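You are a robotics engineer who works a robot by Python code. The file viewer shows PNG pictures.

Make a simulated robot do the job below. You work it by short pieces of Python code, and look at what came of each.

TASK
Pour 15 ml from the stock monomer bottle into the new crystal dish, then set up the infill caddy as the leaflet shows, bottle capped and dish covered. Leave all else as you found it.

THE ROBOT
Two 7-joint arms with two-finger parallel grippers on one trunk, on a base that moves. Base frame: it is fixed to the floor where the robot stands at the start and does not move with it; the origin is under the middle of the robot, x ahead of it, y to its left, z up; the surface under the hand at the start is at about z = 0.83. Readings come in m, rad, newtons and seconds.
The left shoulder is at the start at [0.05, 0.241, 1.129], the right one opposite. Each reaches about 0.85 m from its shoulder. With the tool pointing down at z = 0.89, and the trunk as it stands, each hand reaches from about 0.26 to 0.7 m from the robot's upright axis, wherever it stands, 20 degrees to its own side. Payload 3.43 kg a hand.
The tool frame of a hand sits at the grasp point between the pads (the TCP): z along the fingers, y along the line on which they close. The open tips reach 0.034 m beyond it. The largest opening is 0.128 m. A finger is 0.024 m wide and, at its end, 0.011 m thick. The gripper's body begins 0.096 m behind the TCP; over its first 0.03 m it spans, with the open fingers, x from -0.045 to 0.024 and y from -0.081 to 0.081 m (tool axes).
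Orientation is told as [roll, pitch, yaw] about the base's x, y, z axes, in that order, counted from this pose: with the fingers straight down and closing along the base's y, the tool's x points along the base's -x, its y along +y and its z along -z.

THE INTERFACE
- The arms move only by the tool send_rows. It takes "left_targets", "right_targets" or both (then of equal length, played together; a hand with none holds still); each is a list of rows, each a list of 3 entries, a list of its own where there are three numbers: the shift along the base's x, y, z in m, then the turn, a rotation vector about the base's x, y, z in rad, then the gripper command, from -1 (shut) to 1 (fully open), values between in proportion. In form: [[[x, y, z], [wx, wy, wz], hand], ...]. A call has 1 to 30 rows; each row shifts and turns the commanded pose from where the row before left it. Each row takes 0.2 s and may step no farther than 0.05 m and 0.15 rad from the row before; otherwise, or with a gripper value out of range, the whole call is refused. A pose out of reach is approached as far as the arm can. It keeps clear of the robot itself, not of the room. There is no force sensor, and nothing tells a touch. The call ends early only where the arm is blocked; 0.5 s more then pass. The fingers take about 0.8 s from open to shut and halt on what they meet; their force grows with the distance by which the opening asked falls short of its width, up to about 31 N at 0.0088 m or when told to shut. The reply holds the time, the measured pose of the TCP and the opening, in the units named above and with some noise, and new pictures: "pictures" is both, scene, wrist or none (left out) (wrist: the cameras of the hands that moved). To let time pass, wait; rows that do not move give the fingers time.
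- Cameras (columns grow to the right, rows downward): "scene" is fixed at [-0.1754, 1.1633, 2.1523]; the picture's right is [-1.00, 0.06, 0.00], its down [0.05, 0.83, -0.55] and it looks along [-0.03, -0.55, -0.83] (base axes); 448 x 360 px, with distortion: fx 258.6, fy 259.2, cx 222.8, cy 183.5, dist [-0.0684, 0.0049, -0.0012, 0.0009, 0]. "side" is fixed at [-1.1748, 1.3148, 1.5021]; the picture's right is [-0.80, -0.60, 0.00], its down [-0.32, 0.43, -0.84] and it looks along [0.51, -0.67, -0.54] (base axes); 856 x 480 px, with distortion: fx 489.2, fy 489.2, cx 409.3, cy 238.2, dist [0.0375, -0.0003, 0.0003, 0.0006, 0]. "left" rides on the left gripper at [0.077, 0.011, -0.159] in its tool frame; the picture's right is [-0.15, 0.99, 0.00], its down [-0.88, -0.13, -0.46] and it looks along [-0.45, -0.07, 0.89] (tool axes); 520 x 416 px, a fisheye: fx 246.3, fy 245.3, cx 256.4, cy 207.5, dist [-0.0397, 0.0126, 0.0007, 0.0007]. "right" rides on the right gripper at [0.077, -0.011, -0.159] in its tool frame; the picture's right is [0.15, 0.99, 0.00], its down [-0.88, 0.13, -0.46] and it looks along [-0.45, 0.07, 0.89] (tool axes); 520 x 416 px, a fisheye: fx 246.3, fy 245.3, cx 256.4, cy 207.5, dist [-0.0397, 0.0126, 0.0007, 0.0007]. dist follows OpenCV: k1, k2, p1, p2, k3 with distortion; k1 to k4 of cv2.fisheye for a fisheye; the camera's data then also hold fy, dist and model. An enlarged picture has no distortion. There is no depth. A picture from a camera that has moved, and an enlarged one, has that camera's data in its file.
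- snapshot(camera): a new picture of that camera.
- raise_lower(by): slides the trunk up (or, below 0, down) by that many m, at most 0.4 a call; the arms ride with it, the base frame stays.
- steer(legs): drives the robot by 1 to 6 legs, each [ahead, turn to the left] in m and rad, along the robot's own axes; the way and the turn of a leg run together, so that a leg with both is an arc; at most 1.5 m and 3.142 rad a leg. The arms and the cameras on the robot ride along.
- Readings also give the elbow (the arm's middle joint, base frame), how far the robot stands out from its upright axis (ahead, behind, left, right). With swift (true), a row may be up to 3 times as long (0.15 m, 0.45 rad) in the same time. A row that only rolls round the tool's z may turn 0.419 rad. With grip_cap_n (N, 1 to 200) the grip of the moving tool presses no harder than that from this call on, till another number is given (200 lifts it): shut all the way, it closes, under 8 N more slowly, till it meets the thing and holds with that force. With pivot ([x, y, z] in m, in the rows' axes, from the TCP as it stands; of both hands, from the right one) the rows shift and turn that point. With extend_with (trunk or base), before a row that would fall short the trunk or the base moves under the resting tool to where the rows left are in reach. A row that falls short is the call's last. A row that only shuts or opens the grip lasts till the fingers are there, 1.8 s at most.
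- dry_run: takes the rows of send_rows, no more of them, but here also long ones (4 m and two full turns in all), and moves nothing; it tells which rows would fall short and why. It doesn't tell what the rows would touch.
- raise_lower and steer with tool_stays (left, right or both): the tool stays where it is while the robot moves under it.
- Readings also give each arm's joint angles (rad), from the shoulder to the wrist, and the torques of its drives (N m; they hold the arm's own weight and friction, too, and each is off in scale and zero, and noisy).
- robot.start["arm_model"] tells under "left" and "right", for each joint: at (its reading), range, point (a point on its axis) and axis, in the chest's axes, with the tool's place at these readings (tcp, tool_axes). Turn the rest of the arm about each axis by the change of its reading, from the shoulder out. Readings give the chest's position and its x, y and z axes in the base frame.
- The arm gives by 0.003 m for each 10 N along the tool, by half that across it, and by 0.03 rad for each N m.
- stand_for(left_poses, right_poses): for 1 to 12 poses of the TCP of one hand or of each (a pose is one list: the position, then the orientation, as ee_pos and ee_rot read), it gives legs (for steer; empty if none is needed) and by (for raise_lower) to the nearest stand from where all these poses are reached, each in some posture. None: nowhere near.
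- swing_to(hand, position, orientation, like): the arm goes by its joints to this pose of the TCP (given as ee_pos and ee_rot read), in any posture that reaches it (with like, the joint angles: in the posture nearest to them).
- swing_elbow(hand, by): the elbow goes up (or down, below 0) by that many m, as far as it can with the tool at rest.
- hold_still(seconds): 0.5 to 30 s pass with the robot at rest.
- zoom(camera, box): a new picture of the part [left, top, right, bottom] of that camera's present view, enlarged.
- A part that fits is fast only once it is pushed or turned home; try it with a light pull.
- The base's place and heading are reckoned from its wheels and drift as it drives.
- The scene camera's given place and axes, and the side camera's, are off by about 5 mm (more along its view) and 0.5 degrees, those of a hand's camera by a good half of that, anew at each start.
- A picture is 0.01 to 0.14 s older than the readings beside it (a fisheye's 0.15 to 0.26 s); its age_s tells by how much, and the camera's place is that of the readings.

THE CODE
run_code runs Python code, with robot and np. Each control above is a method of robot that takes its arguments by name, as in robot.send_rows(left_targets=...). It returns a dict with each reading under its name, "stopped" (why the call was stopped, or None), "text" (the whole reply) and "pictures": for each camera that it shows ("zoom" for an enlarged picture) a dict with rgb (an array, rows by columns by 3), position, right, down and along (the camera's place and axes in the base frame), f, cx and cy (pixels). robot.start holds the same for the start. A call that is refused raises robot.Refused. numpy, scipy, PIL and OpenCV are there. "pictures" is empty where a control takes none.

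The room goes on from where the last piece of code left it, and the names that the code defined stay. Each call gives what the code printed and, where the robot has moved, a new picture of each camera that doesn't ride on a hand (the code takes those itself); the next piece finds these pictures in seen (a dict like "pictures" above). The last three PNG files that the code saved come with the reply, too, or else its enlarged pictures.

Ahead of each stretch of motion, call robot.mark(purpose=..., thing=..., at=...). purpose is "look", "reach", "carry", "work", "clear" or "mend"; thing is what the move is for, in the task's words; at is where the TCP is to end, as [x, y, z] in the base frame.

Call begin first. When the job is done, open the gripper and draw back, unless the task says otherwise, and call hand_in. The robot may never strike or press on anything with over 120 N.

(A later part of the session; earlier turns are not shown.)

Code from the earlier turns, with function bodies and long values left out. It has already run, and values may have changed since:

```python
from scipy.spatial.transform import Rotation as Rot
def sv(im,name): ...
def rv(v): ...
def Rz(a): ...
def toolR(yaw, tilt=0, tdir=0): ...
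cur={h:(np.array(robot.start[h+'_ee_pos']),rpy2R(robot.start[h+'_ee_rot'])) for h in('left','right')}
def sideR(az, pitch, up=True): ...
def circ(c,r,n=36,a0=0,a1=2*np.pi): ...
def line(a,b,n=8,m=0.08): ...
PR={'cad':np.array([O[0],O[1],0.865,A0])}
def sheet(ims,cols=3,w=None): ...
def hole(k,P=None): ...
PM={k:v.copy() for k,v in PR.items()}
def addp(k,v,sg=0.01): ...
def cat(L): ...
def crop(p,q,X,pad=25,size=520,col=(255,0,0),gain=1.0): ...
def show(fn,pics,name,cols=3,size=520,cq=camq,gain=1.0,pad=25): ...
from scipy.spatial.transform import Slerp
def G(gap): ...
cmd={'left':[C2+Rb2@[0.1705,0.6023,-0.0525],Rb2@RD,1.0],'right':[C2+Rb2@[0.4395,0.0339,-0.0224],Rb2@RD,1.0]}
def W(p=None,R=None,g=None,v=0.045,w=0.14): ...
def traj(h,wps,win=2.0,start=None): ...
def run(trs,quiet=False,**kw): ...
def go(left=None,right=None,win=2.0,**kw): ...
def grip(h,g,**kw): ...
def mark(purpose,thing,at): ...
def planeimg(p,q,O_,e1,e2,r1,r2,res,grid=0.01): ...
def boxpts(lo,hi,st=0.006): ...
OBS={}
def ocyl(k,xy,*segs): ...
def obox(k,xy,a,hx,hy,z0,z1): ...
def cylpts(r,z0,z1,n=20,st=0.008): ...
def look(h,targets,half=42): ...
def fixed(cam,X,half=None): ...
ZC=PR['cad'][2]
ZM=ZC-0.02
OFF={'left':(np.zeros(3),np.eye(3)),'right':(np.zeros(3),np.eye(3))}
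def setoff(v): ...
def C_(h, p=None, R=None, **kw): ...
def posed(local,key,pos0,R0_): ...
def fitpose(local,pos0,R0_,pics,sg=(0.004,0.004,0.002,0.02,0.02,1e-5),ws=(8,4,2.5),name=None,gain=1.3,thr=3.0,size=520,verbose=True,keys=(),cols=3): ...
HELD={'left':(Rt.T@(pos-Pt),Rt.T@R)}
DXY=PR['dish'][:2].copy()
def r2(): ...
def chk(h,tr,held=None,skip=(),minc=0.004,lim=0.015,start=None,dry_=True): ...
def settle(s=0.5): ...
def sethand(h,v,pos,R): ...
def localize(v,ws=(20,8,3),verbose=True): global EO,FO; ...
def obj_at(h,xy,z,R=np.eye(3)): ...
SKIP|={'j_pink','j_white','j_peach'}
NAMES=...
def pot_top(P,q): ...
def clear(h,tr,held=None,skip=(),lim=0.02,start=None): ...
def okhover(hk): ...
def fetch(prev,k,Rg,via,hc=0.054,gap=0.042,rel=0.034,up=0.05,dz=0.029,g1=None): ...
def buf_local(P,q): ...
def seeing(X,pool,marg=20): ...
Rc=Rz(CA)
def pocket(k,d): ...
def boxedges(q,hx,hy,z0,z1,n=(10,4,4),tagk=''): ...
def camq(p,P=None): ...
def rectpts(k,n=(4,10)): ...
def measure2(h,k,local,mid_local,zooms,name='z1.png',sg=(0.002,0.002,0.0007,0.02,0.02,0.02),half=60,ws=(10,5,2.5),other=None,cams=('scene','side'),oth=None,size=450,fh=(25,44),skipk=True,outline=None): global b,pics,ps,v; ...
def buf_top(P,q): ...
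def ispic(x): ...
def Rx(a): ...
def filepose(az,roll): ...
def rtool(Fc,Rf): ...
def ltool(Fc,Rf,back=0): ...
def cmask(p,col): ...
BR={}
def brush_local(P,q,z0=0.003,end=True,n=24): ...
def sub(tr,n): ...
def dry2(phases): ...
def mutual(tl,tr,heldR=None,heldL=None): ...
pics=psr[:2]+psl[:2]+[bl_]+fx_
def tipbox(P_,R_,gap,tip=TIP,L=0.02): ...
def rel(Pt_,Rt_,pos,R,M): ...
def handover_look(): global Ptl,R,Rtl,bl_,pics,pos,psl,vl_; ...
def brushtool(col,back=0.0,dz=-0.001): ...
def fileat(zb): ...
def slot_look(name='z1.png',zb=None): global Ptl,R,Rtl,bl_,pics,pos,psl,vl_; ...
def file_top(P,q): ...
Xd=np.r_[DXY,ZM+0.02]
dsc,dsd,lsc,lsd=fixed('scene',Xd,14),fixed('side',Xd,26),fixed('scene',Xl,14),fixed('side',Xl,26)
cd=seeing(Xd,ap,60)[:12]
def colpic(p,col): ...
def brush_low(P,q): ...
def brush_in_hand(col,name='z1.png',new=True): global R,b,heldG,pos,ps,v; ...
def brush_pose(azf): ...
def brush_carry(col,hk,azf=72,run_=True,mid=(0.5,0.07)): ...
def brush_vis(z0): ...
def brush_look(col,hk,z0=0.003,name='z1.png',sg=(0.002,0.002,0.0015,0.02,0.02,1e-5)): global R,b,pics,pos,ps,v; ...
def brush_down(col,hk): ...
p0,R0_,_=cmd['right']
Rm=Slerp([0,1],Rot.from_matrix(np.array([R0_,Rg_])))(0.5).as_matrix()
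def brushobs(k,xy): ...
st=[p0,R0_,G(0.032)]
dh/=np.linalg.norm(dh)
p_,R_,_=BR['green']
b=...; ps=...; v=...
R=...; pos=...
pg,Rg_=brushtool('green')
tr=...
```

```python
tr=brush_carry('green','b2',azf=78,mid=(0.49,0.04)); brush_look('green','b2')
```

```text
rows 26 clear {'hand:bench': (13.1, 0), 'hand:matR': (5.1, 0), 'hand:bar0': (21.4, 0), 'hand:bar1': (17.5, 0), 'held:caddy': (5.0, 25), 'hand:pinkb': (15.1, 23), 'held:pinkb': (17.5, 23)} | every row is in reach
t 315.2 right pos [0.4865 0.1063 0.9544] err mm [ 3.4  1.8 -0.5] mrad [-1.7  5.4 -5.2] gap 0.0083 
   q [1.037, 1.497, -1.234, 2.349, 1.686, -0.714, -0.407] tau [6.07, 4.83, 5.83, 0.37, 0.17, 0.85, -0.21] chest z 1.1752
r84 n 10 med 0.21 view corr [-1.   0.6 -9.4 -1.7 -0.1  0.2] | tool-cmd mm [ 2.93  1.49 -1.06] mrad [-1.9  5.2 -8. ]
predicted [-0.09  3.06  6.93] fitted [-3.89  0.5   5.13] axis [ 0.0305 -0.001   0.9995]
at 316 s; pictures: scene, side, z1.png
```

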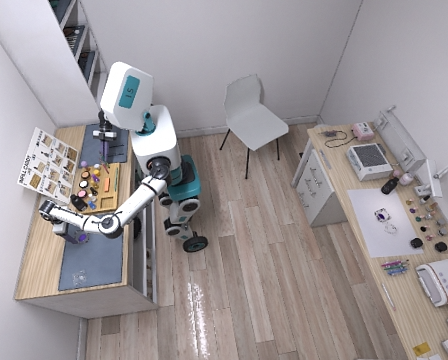

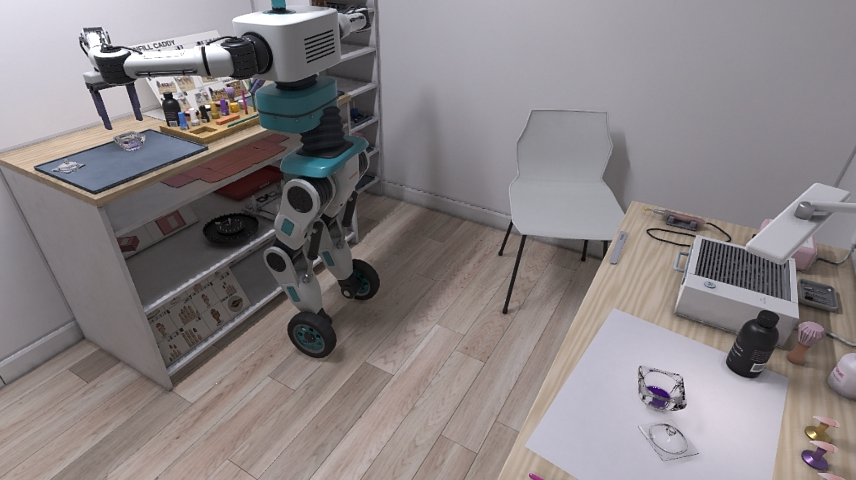

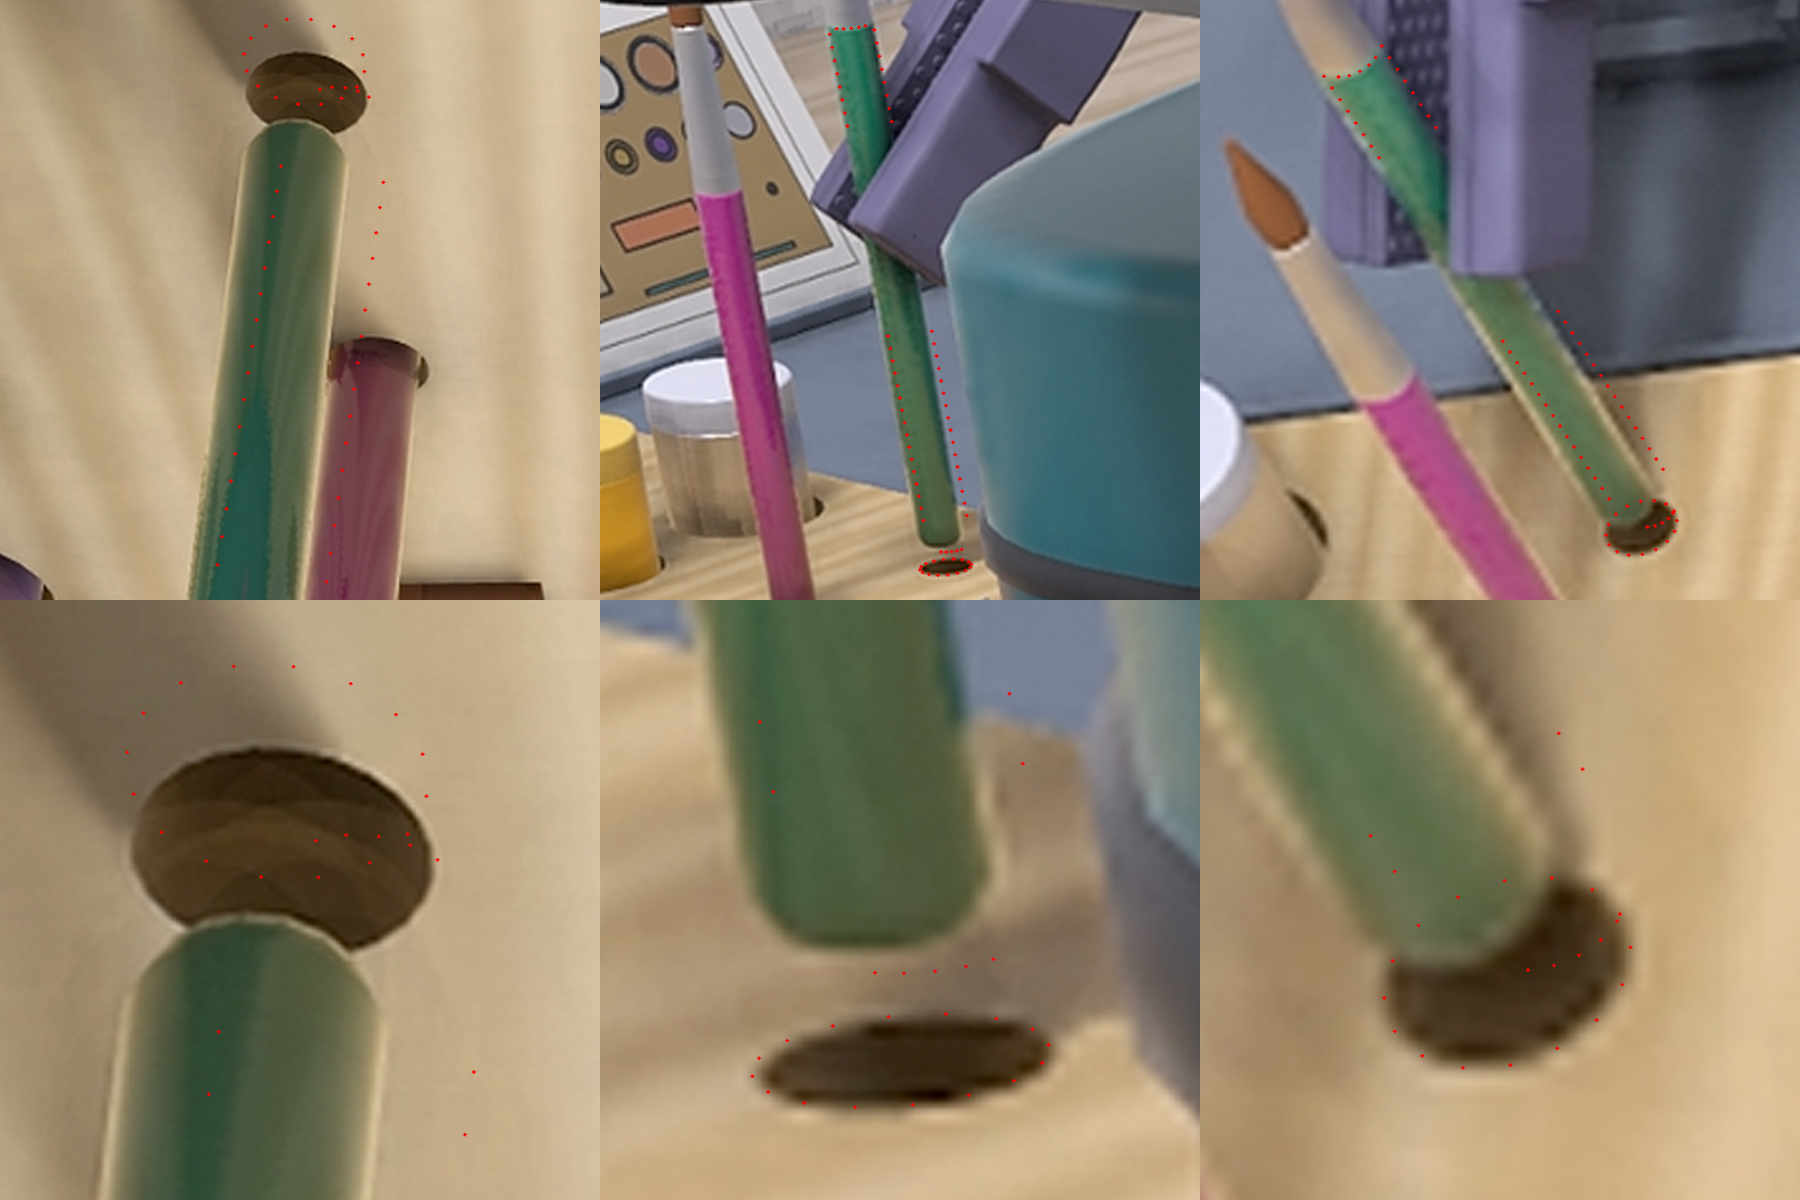

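```python
def colpic(p,col):
    im=p['rgb'].astype(np.float32); r_,g_,b_=im[...,0],im[...,1],im[...,2]
    s=(r_-g_-22)*3 if col=='pink' else (g_-r_+22)*4
    s=np.clip(s,0,170)+30
    q={k:x for k,x in p.items() if k in('position','right','down','along','f','fy','cx','cy','dist','model','cam','view','stand','R_','skip')}; q['rgb']=np.repeat(s[...,None],3,2).astype(np.uint8); return q
def brush_look(col,hk,z0=0.003,name='z1.png',sg=(0.002,0.002,0.0015,0.02,0.02,1e-5),useh=True):
    global v,ps,b,pos,R,pics
    H=hole(hk); sk=set(SKIP); SKIP.discard('slot'); SKIP.discard('p2'); SKIP.discard('b1')
    if not useh: SKIP.add(hk)
    v,ps,b=look('right',[(H+[0,0,0.012],42),H+Rc@[-0.055,-0.02,0],H+Rc@[0.06,-0.02,0],H+Rc@[0,-0.03,0],H+Rc@[-0.055,0.06,0]])
    PR['v_'+v][3:]=PM['v_'+v][3:]=[0.3e-3,-3.3e-3,-1.7e-3]
    Pt,Rt=localize(v,ws=(14,7,3)); SKIP.clear(); SKIP.update(sk)
    pics=[ps[0],fixed('side',H+[0,0,0.05],60),fixed('scene',H+[0,0,0.04],25)]
    hp,hR=HELD['right']; pos0=Pt+Rt@hp; loc=brush_vis(z0)
    pos,R=fitpose(loc,pos0,Rt@hR,[colpic(p,col) for p in pics],sg=sg,ws=(7,4,3),verbose=False)
    fn=posed(loc,'o',pos0,Rt@hR); ims=[]
    for p in pics: ims.append(crop(p,camq(p),np.vstack([fn(PR,camq(p))[0],circ(H,0.0056,16)[0]]),10,600,gain=1.2))
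    for p in [ps[0],fixed('side',H,20),fixed('scene',H,10)]:
        X=fn(PR,camq(p))[0]; X=X[X[:,2]<ZC+0.016]; ims.append(crop(p,camq(p),np.vstack([X,circ(H,0.0056,16)[0]]),14,600,gain=1.2))
    sv(sheet(ims,3),name); print('predicted',np.round((pos0-H)*1000,2),'fitted',np.round((pos-H)*1000,2),'axis',np.round(R[:,2],4))
brush_look('green','b2')
```

```text
r85 n 82 med 0.25 view corr [ 2.1  1.3 -9.6 -1.5 -3.5 -1.7] | tool-cmd mm [ 3.1  -1.68 -2.46] mrad [ 1.3  5.9 -8.2]
predicted [0.01 0.18 5.6 ] fitted [-0.06 -0.48  5.92] axis [0.0042 0.0057 1.    ]
at 316 s; pictures: z1.png
```

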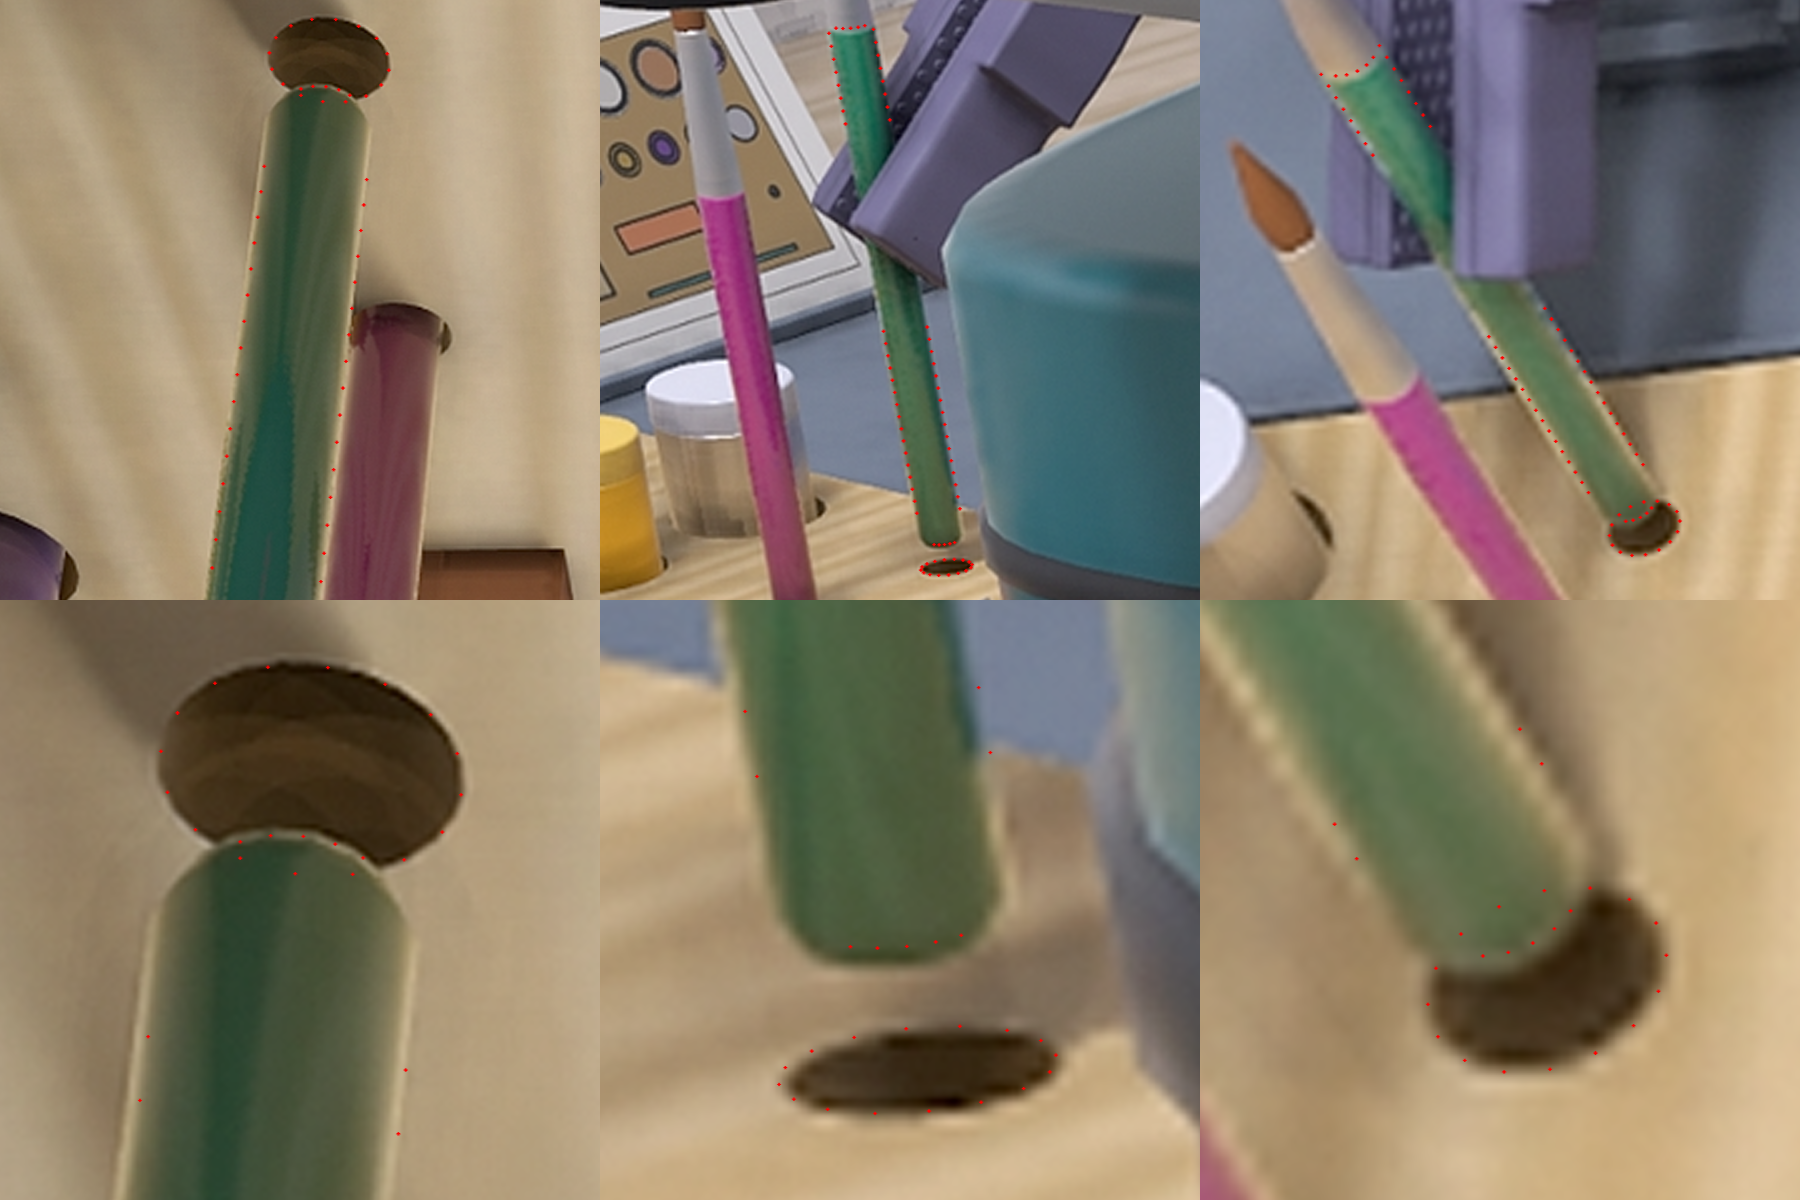

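```python
def brush_down(col,hk):
    sethand('right',v,pos,R); H=hole(hk); z0_=cur['right'][0][2]; p0=cmd['right'][0]; dxy=np.r_[0.5*(H-pos)[:2],0]; h0=pos[2]-ZC-0.0003
    go(right=[W(p0+dxy+[0,0,-h0-0.005],v=0.005)],win=0.6); moved=z0_-cur['right'][0][2]; print('moved',moved,'of',h0+0.005)
    if moved>h0+0.002: go(right=[W(p0+dxy+[0,0,-h0-0.02],v=0.008)],win=1.0)
    settle(); brush_look(col,hk,z0=0.023,sg=(0.0015,0.0015,0.002,0.02,0.02,1e-5))
brush_down('green','b2')
```

```text
t 316.6 right pos [0.4855 0.1064 0.9436] err mm [ 2.4  1.7 -0.7] mrad [-2.   4.   0.4] gap 0.0083 
   q [1.011, 1.489, -1.251, 2.337, 1.667, -0.691, -0.426] tau [5.9, 4.6, 5.65, 0.24, 0.12, 0.74, -0.19] chest z 1.1752
moved 0.010600000000000054 of 0.010615283561171324
t 317.7 right pos [0.4864 0.1061 0.9283] err mm [ 3.3  1.4 -1. ] mrad [0.2 4.9 0.8] gap 0.0083 
   q [0.981, 1.478, -1.272, 2.321, 1.637, -0.656, -0.44] tau [5.62, 5.48, 5.48, 0.33, 0.13, 0.61, -0.26] chest z 1.1753
r86 n 74 med 0.23 view corr [-0.4  1.7 -0.8 -0.4 -4.1 -1.9] | tool-cmd mm [ 3.23 -1.83 -2.62] mrad [ 0.7  4.3 -1.8]
predicted [  0.11  -0.4  -19.86] fitted [ -0.01  -0.25 -19.77] axis [0.0028 0.0069 1.    ]
at 318 s; pictures: scene, side, z1.png
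```

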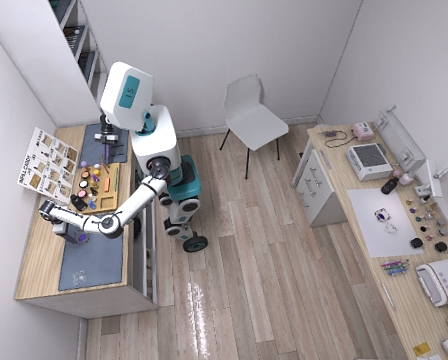

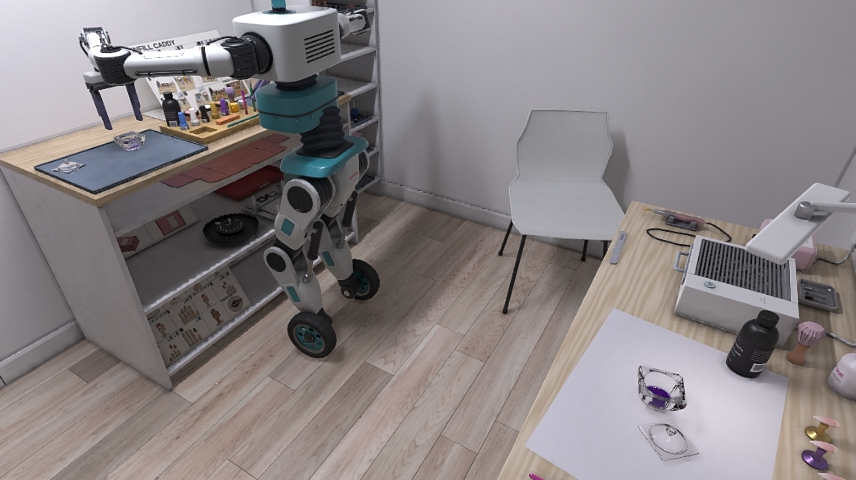

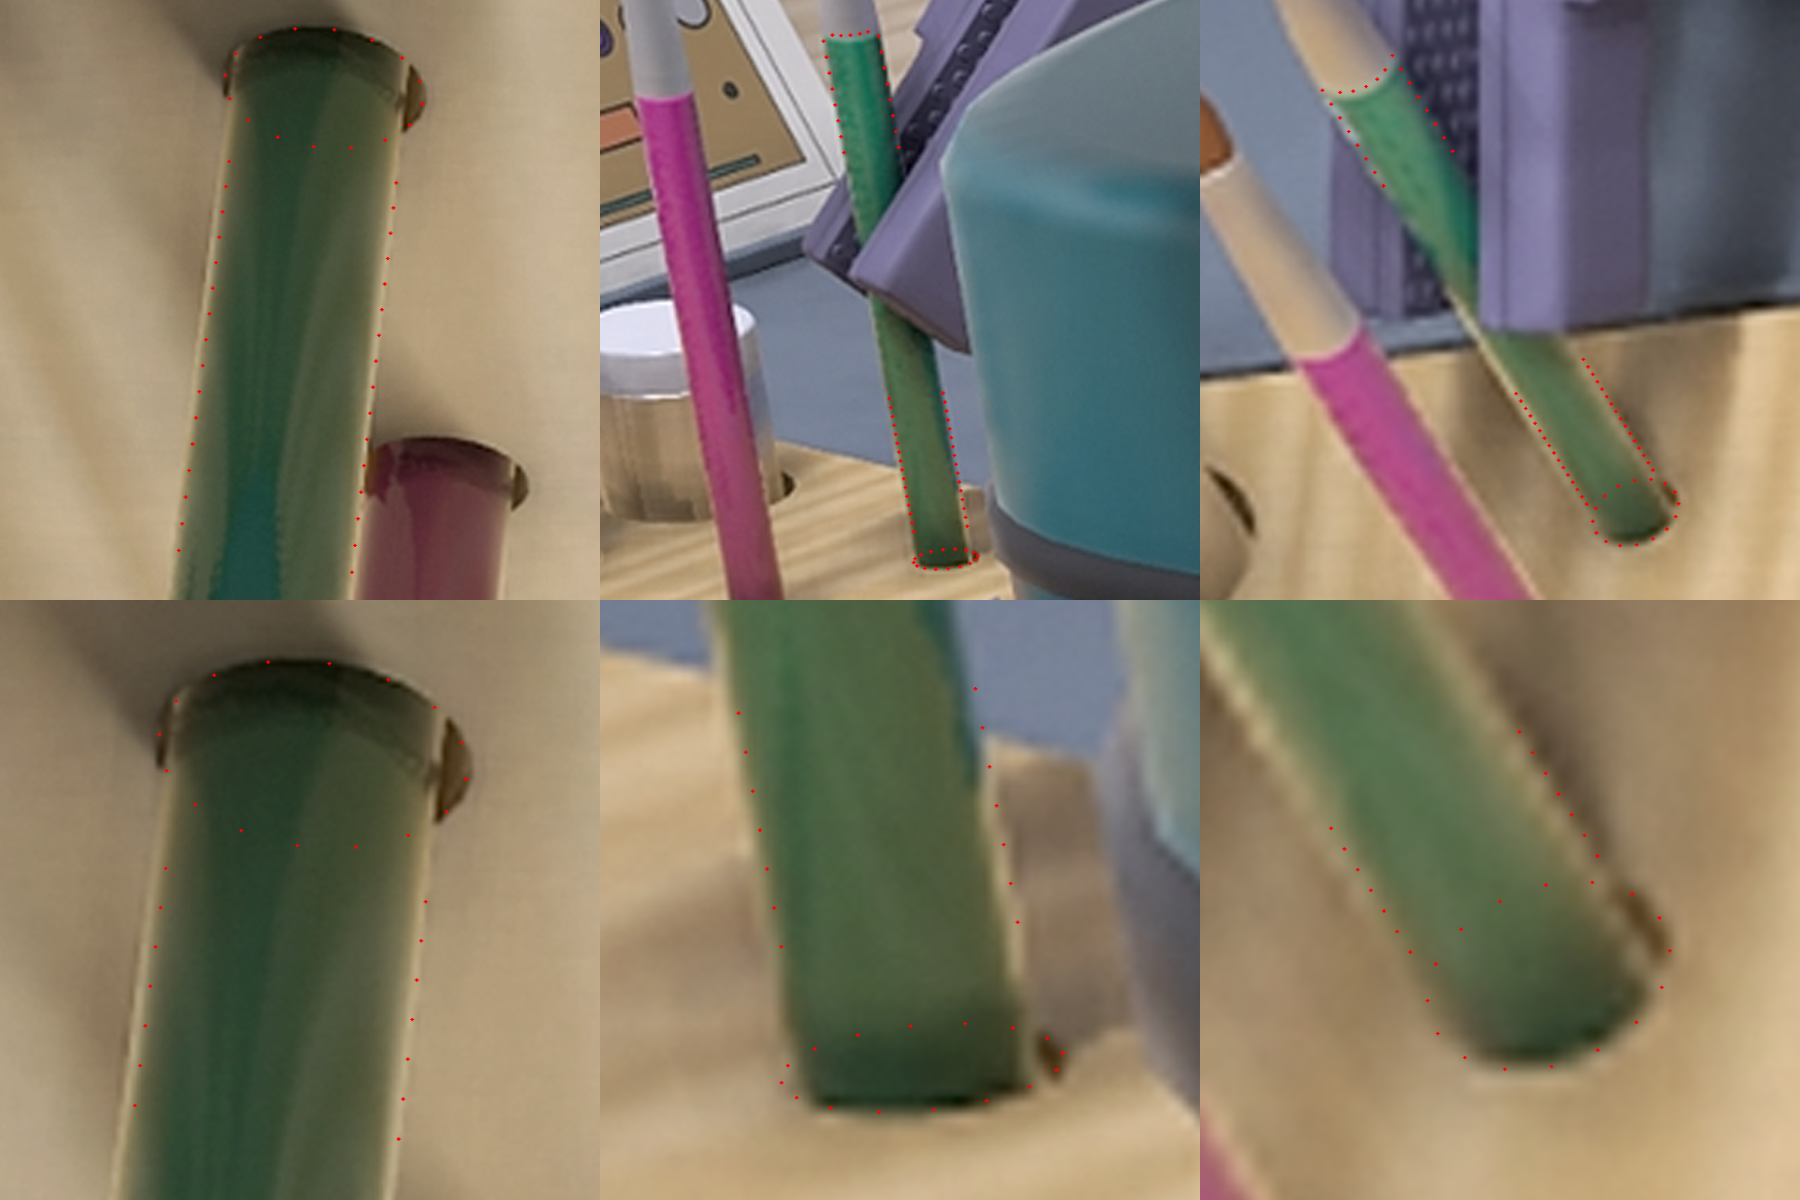

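```python
setoff(v); SKIP.add('b2'); brushobs('greenb',hole('b2'))
vd,psd,bd=look('left',[(np.r_[DXY,ZM+0.025],56),hole('dish'),hole('dish')+Rc@[0.06,0.05,0],hole('dish')+Rc@[-0.04,0.04,0],(np.array([0.528,0.806,ZM+0.012]),40)]); Pt,Rt=localize(vd,ws=(14,7,3))
dsc2,dsd2=fixed('scene',Xd,14),fixed('side',Xd,26)
addp('oct',[0.0352,0.004,0.0418,0.030],[0.002,0.003,0.001,0.001])
def oct_local(P,q):
    a_,c_,h_,r_=P['oct']; L=[]
    for k in range(4):
        Rk=Rz(k*np.pi/2); L.append(line(Rk@[a_,-a_+c_,h_],Rk@[a_,a_-c_,h_],12,0.04)); L.append(line(Rk@[a_,a_-c_,h_],Rk@[a_-c_,a_,h_],2,0.3))
    L.append(circ([0,0,h_],r_,32)); return cat(L)
posD=np.r_[DXY,ZM]; RD_=Rz(np.radians(3.7)); addp('o',np.zeros(6),0.01)
show(posed(oct_local,'o',posD,RD_),[psd[0],dsc,dsd,cd[3]],'z1.png',2,850,gain=1.2,pad=45); sv(bd['rgb'],'z2.png')
```

```text
l87 n 90 med 0.24 view corr [-4.2 -2.2  1.1 -1.  -0.6 -1.7] | tool-cmd mm [-2.54  1.82  0.01] mrad [-1.5 -6.6  3.5]
at 318 s; pictures: z1.png, z2.png
```

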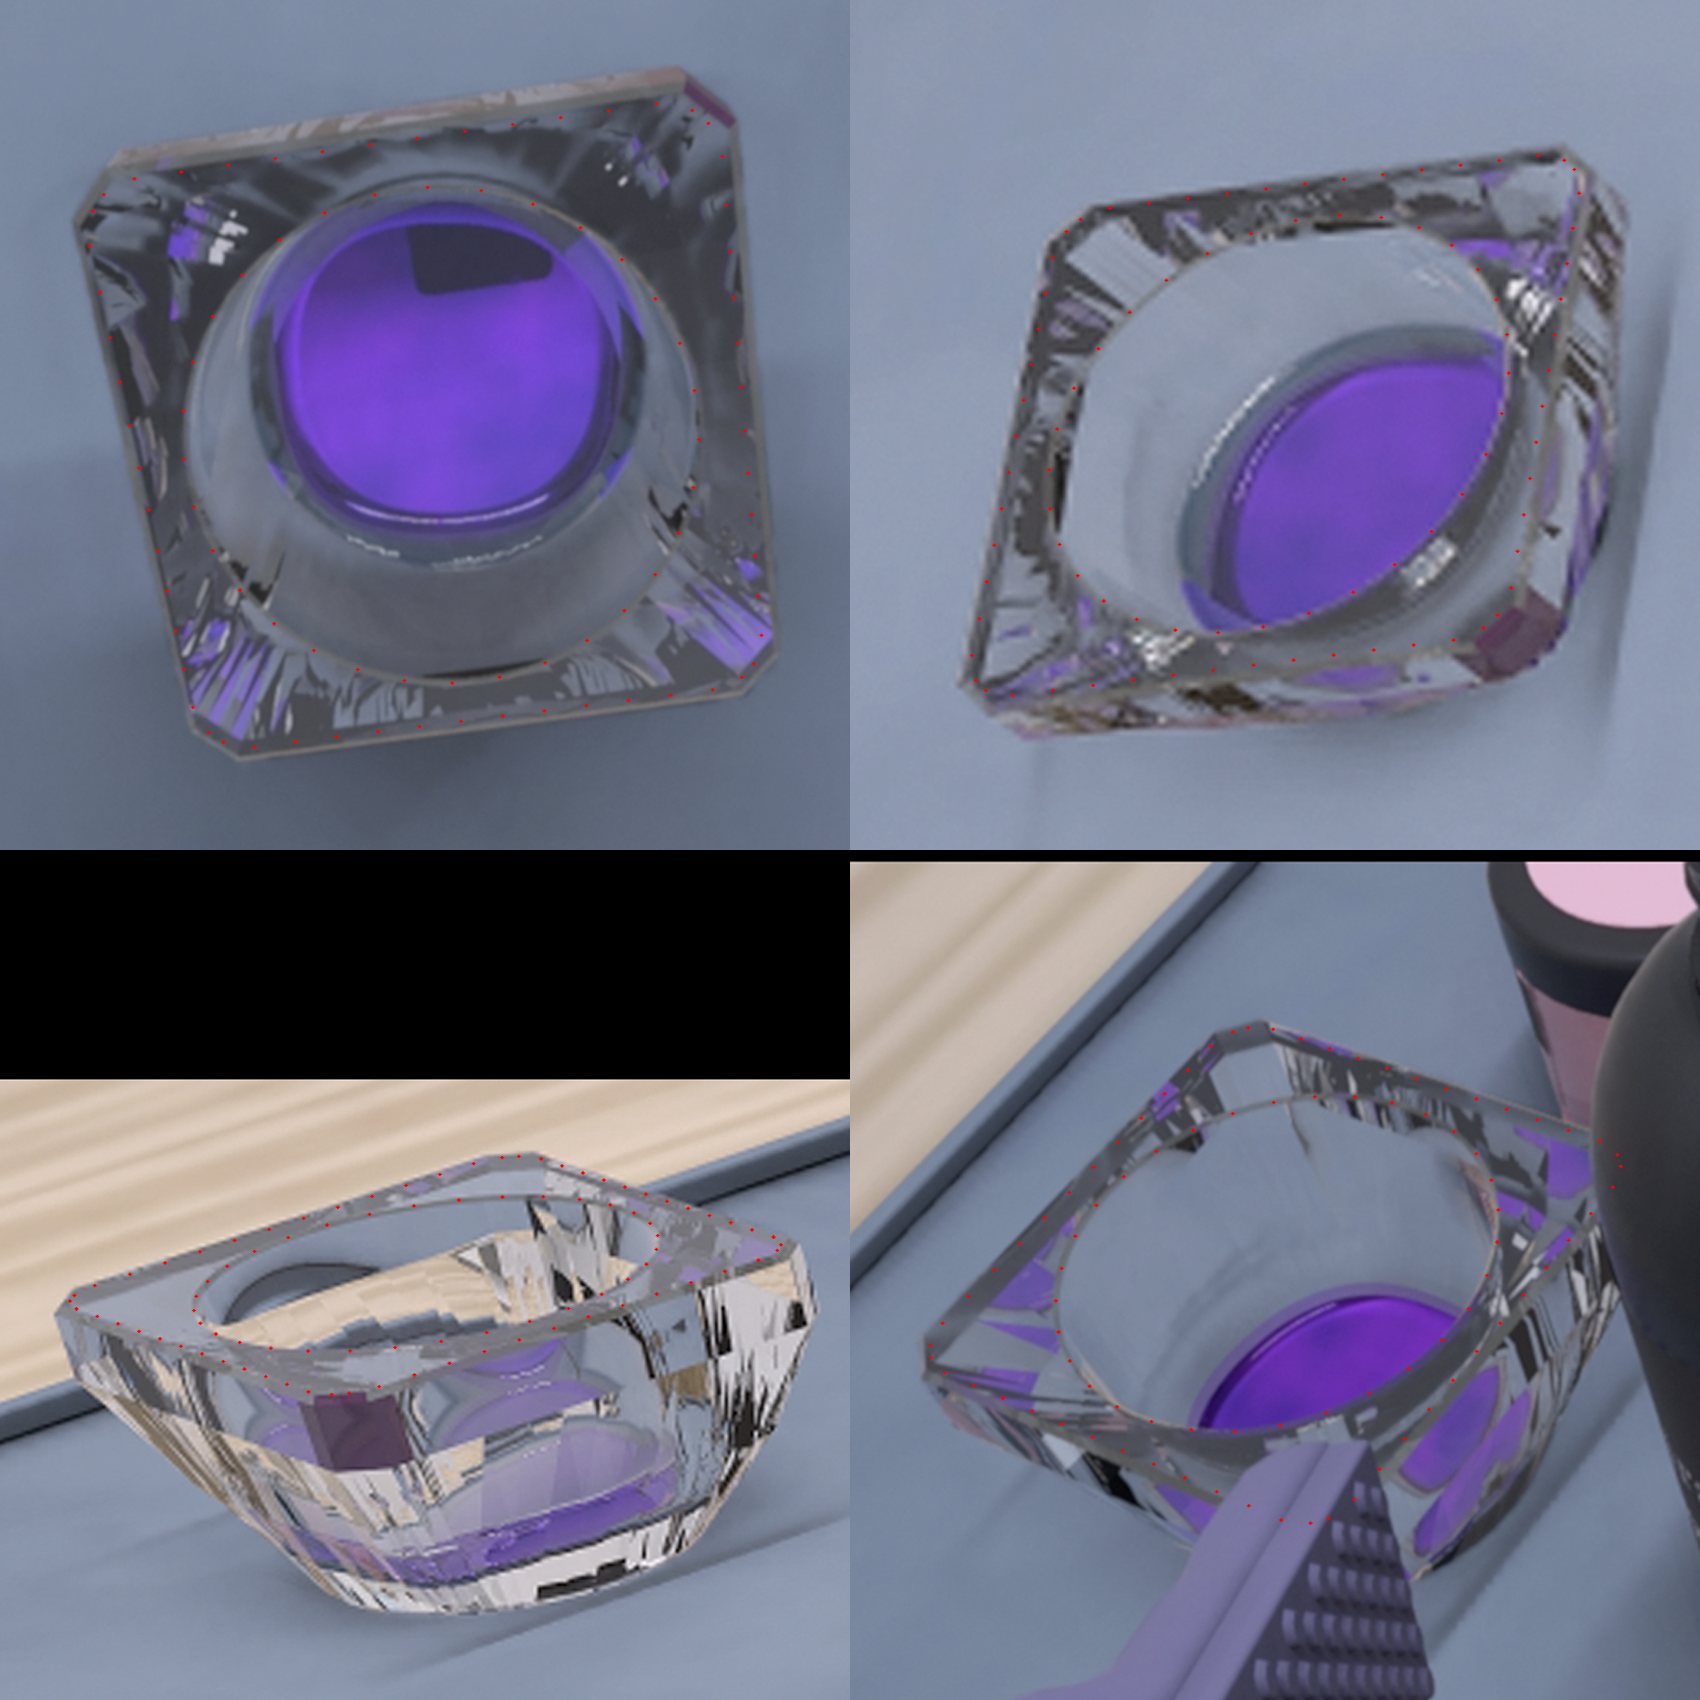

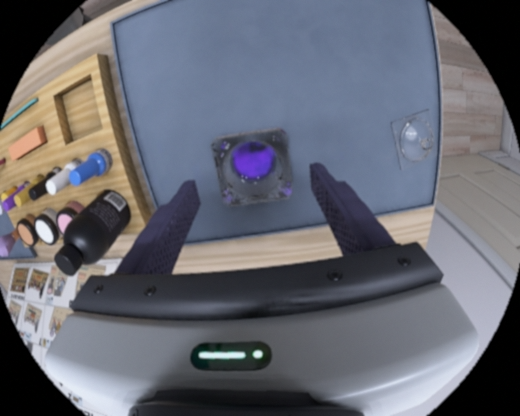

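```python
addp('oct',[0.0366,0.0045,0.0415,0.030],[0.001,0.002,0.0007,0.0005])
posD,RD_=fitpose(oct_local,posD,Rz(np.radians(3.3)),[psd[0],dsc,dsd],sg=(0.002,0.002,1e-5,1e-5,1e-5,0.03),ws=(5,3,2),keys=['oct'],name='z1.png',size=620)
azD=np.degrees(np.arctan2(RD_[1,0],RD_[0,0])); print(posD,azD)
# silhouette on the plane through the axis, square to the side camera's view
q=camq(dsd); dv=np.r_[posD[:2]-q['position'][:2],0]; dv/=np.linalg.norm(dv); print('view azimuth',np.degrees(np.arctan2(dv[1],dv[0])))
sv(planeimg(dsd,q,posD,np.array([dv[1],-dv[0],0]),np.array([0,0,-1.]),(-0.06,0.06),(-0.065,0.02),0.0001,grid=0.005),'z2.png')
```

```text
n 218 med 0.92 inl 0.73
   o [-0.0007  0.0004  0.      0.      0.      0.0157] [0.     0.     0.     0.     0.     0.0017]
   oct [0.0364 0.0051 0.0422 0.0299] [0.     0.0001 0.     0.    ]
[0.5575 0.5955 0.8346] 4.198954718009105
view azimuth -22.476672921226015
at 318 s; pictures: z1.png, z2.png
```

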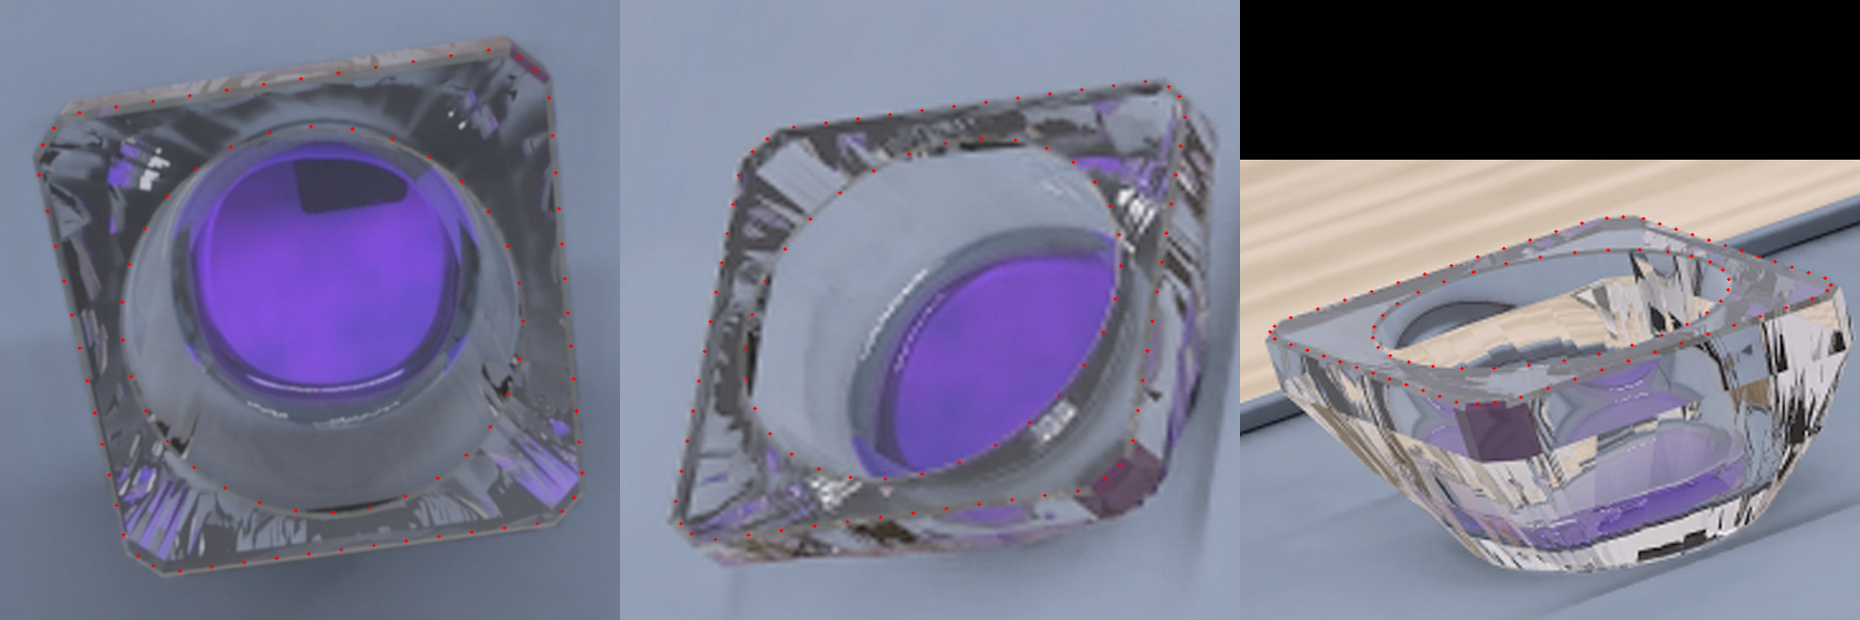

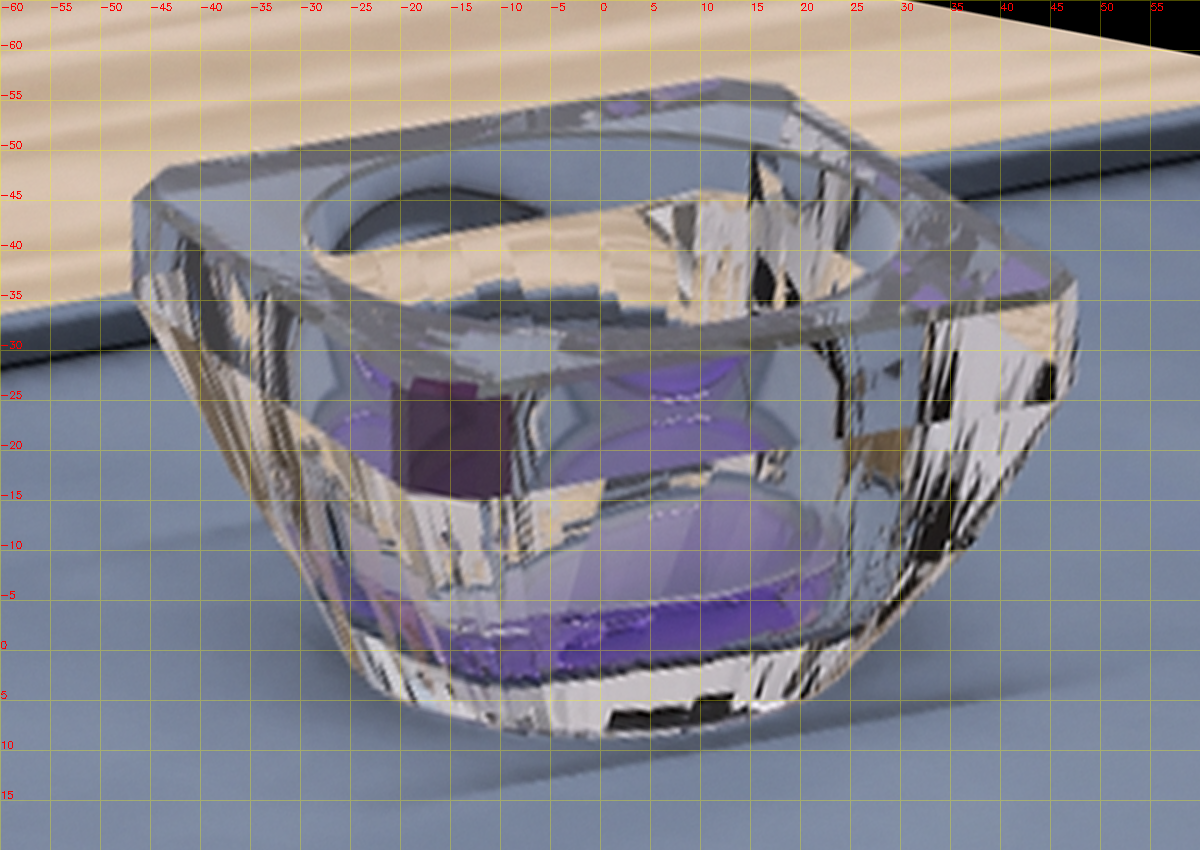

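```python
NAMES['dish']='crystal dish'; NAMES['lid']='dish lid'; TIPL=0.035
setoff(vd); RtD=toolR(azD); pD=np.r_[posD[:2],ZM+0.0255+TIPL]
obox('dish',posD[:2],np.radians(azD),0.037,0.037,ZM,ZM+0.042)
p0,R0_,_=cmd['right']; st=[p0,R0_,G(0.032)]; dh=R0_[:,2]*[1,1,0]; dh/=np.linalg.norm(dh)
tr=traj('right',[W(p0-0.035*dh+[0,0,0.005],v=0.02),W([0.475,-0.06,0.99],sideR(88,45,up=False),g=G(0.1),v=0.035)],start=st)
tl=[list(cmd['left'])]*2+traj('left',[C_('left',pD+[0,0,0.02],RtD,v=0.02),C_('left',pD,g=G(0.09),v=0.012)])
print(clear('right',tr,start=st,lim=0.02),clear('left',tl,lim=0.02)); txt=dry2([(tl,tr,8)]); print(txt[:300]); assert txt.startswith('every')
mark('clear','green liner brush',tr[-1][0]); grip('right',G(0.032),quiet=True)
mark('reach','crystal dish',pD); run({'left':tl,'right':tr}); settle()
def dish_look(pos0,R0d,name='z1.png',sg=(0.002,0.002,0.0002,0.002,0.002,0.02),extra=(),outline=None,skipd=False):
    global v,ps,b,pos,R,Pt,Rt
    sk=set(SKIP)
    if skipd: SKIP.add('dish')
    SKIP.discard('slot'); SKIP.discard('buffer')
    v,ps,b=look('left',[(pos0+[0,0,0.035],70),hole('dish')+Rc@[0.06,0.05,0],hole('dish')+Rc@[-0.045,0.04,0],hole('dish')+Rc@[-0.045,-0.06,0],hole('dish')]); Pt,Rt=localize(v,ws=(14,7,3)); SKIP.clear(); SKIP.update(sk)
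    if 'left' in HELD and HELD['left'] is not None and pos0 is not posD: pos0,R0d=Pt+Rt@HELD['left'][0],Rt@HELD['left'][1]
    pics=[ps[0],fixed('scene',pos0+[0,0,0.02],16),fixed('side',pos0+[0,0,0.02],30)]+list(extra)
    pos,R=fitpose(oct_local,pos0,R0d,pics,sg=sg,ws=(7,4,2.5),verbose=False); fn=posed(oct_local,'o',pos0,R0d)
    sv(sheet([crop(p,camq(p),fn(PR,camq(p))[0] if outline is None else np.vstack([fn(PR,camq(p))[0],outline]),40,620,gain=1.2) for p in pics],3),name)
    print('dish',np.round(pos,4),'vs predicted',np.round((pos-pos0)*1000,1),'in tool',np.round(Rt.T@(pos-Pt)*1000,1),'axis',np.round(R[:,2],4),'az',np.round(np.degrees(np.arctan2(R[1,0],R[0,0])),2),'tool az',np.round(np.degrees(np.arctan2(-Rt[1,0],-Rt[0,0])),2))
dish_look(posD,RD_)
```

```text
{'hand:greenb': (2.2, 0)} {'hand:dish': (7.9, 5)}
every row is in reach
t 321.1 left pos [0.5583 0.5942 0.8968] err mm [-1.8  0.4  1.7] mrad [ 2.  -0.3 -3.8] gap 0.0897 
   q [1.478, 0.689, -1.522, 1.299, 1.504, -1.548, 0.438] tau [21.28, 1.0, 7.88, 0.96, 0.01, 0.04, 0.0] chest z 1.1667
t 321.1 right pos [ 0.4784 -0.0562  0.9877] err mm [ 3.4  3.8 -2.3] mrad [-1.2  4.3  1.3] gap 0.1002 
   q [1.119, 1.868, -1.255, 2.044, 2.405, -1.133, -1.349] tau [3.24, 5.57, 6.62, -1.22, 0.6, 0.22, -0.2] chest z 1.1667
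l88 n 131 med 0.24 view corr [-2.8 -2.   0.5  0.1 -1.5 -0.5] | tool-cmd mm [-1.93  0.14  1.23] mrad [-0.8 -3.1 -1.8]
dish [0.5579 0.5956 0.8346] vs predicted [ 0.4  0.1 -0. ] in tool [-0.1  1.7 61.8] axis [ 0.0009 -0.0018  1.    ] az 4.54 tool az 3.9
at 322 s; pictures: scene, side, z1.png
```

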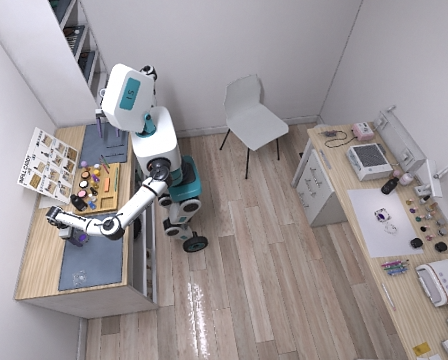

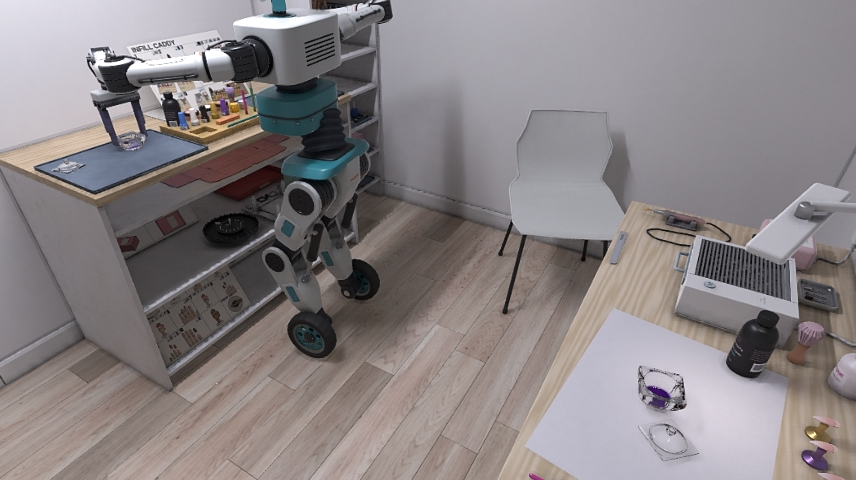

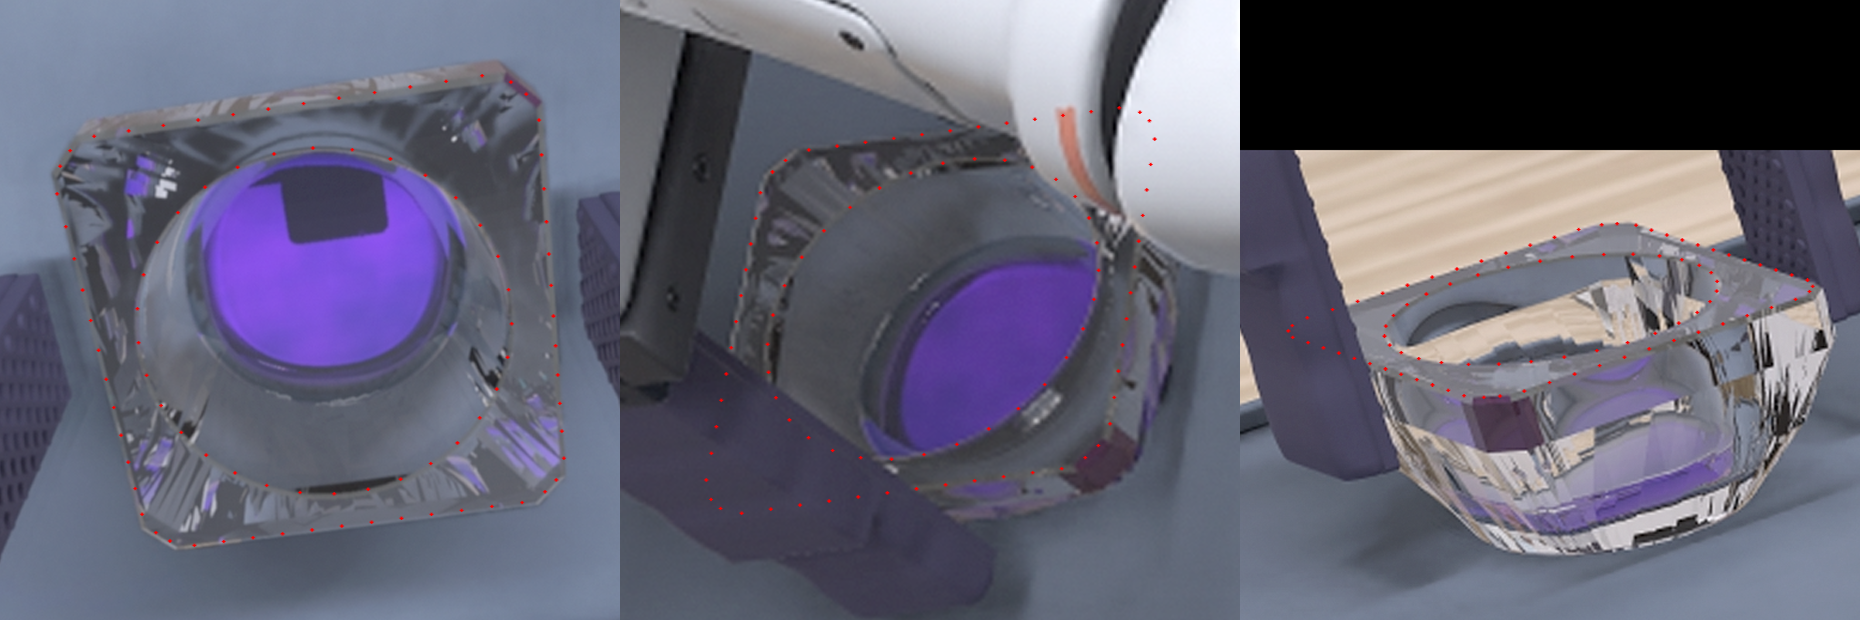

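```python
go(left=[W(cmd['left'][0]+Rt@[0,0.0016,0.0008],g=G(0.082),v=0.003)],win=0.6,quiet=True); grip('left',-1,grip_cap_n=20); settle()
dish_look(posD,RD_); sethand('left',v,pos,R)
DISHP=np.vstack([boxpts(np.array([-0.037,-0.037,0.031]),np.array([0.037,0.037,0.042])),cylpts(0.025,0,0.002),boxpts(np.array([-0.033,-0.033,0.018]),np.array([0.033,0.033,0.02]))])
heldL=DISHP@HELD['left'][1].T+HELD['left'][0]; OBS.pop('dish')
OFF['left']=(np.array([-0.0018,0.0004,0.0005]),rv(np.array([-0.001,-0.002,-0.002]))); Hd=hole('dish'); p0=cmd['left'][0]
tD=traj('left',[W(p0+[0,0,0.035],v=0.012),C_('left',*obj_at('left',(0.47,0.505),ZC+0.018,Rz(np.radians(5))),v=0.02),C_('left',*obj_at('left',Hd,ZC+0.016,Rc),v=0.02),C_('left',*obj_at('left',Hd,ZC+0.002,Rc),v=0.008)],win=3.0)
chk('left',tD,heldL,skip=('held:matL','held:bench'),minc=0.001,lim=0.03)
```

```text
t 323.3 left pos [0.5581 0.5963 0.8976] err mm [-1.8  0.9  3.3] mrad [ 0.  -0.5 -3.8] gap 0.0736 
   q [1.477, 0.695, -1.52, 1.3, 1.503, -1.546, 0.435] tau [21.03, 0.88, 7.75, 0.61, -0.02, -0.05, -0.02] chest z 1.1667
l89 n 130 med 0.28 view corr [-3.  -0.7  0.8 -0.1 -0.6  0.8] | tool-cmd mm [-2.8   0.86  1.23] mrad [-1.  -3.5 -1.9]
dish [0.5583 0.5959 0.8345] vs predicted [ 0.7  0.4 -0.2] in tool [-1.3 -0.4 61.1] axis [ 0.0023 -0.0013  1.    ] az 4.29 tool az 3.89
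rows 20 clear {'hand:matL': (26.8, 0), 'held:caddy': (1.9, 19), 'held:blue': (15.4, 13), 'held:whiteg': (23.3, 15), 'hand:caddy': (28.5, 19)} | every row is in reach
at 324 s; pictures: scene, side, z1.png
```

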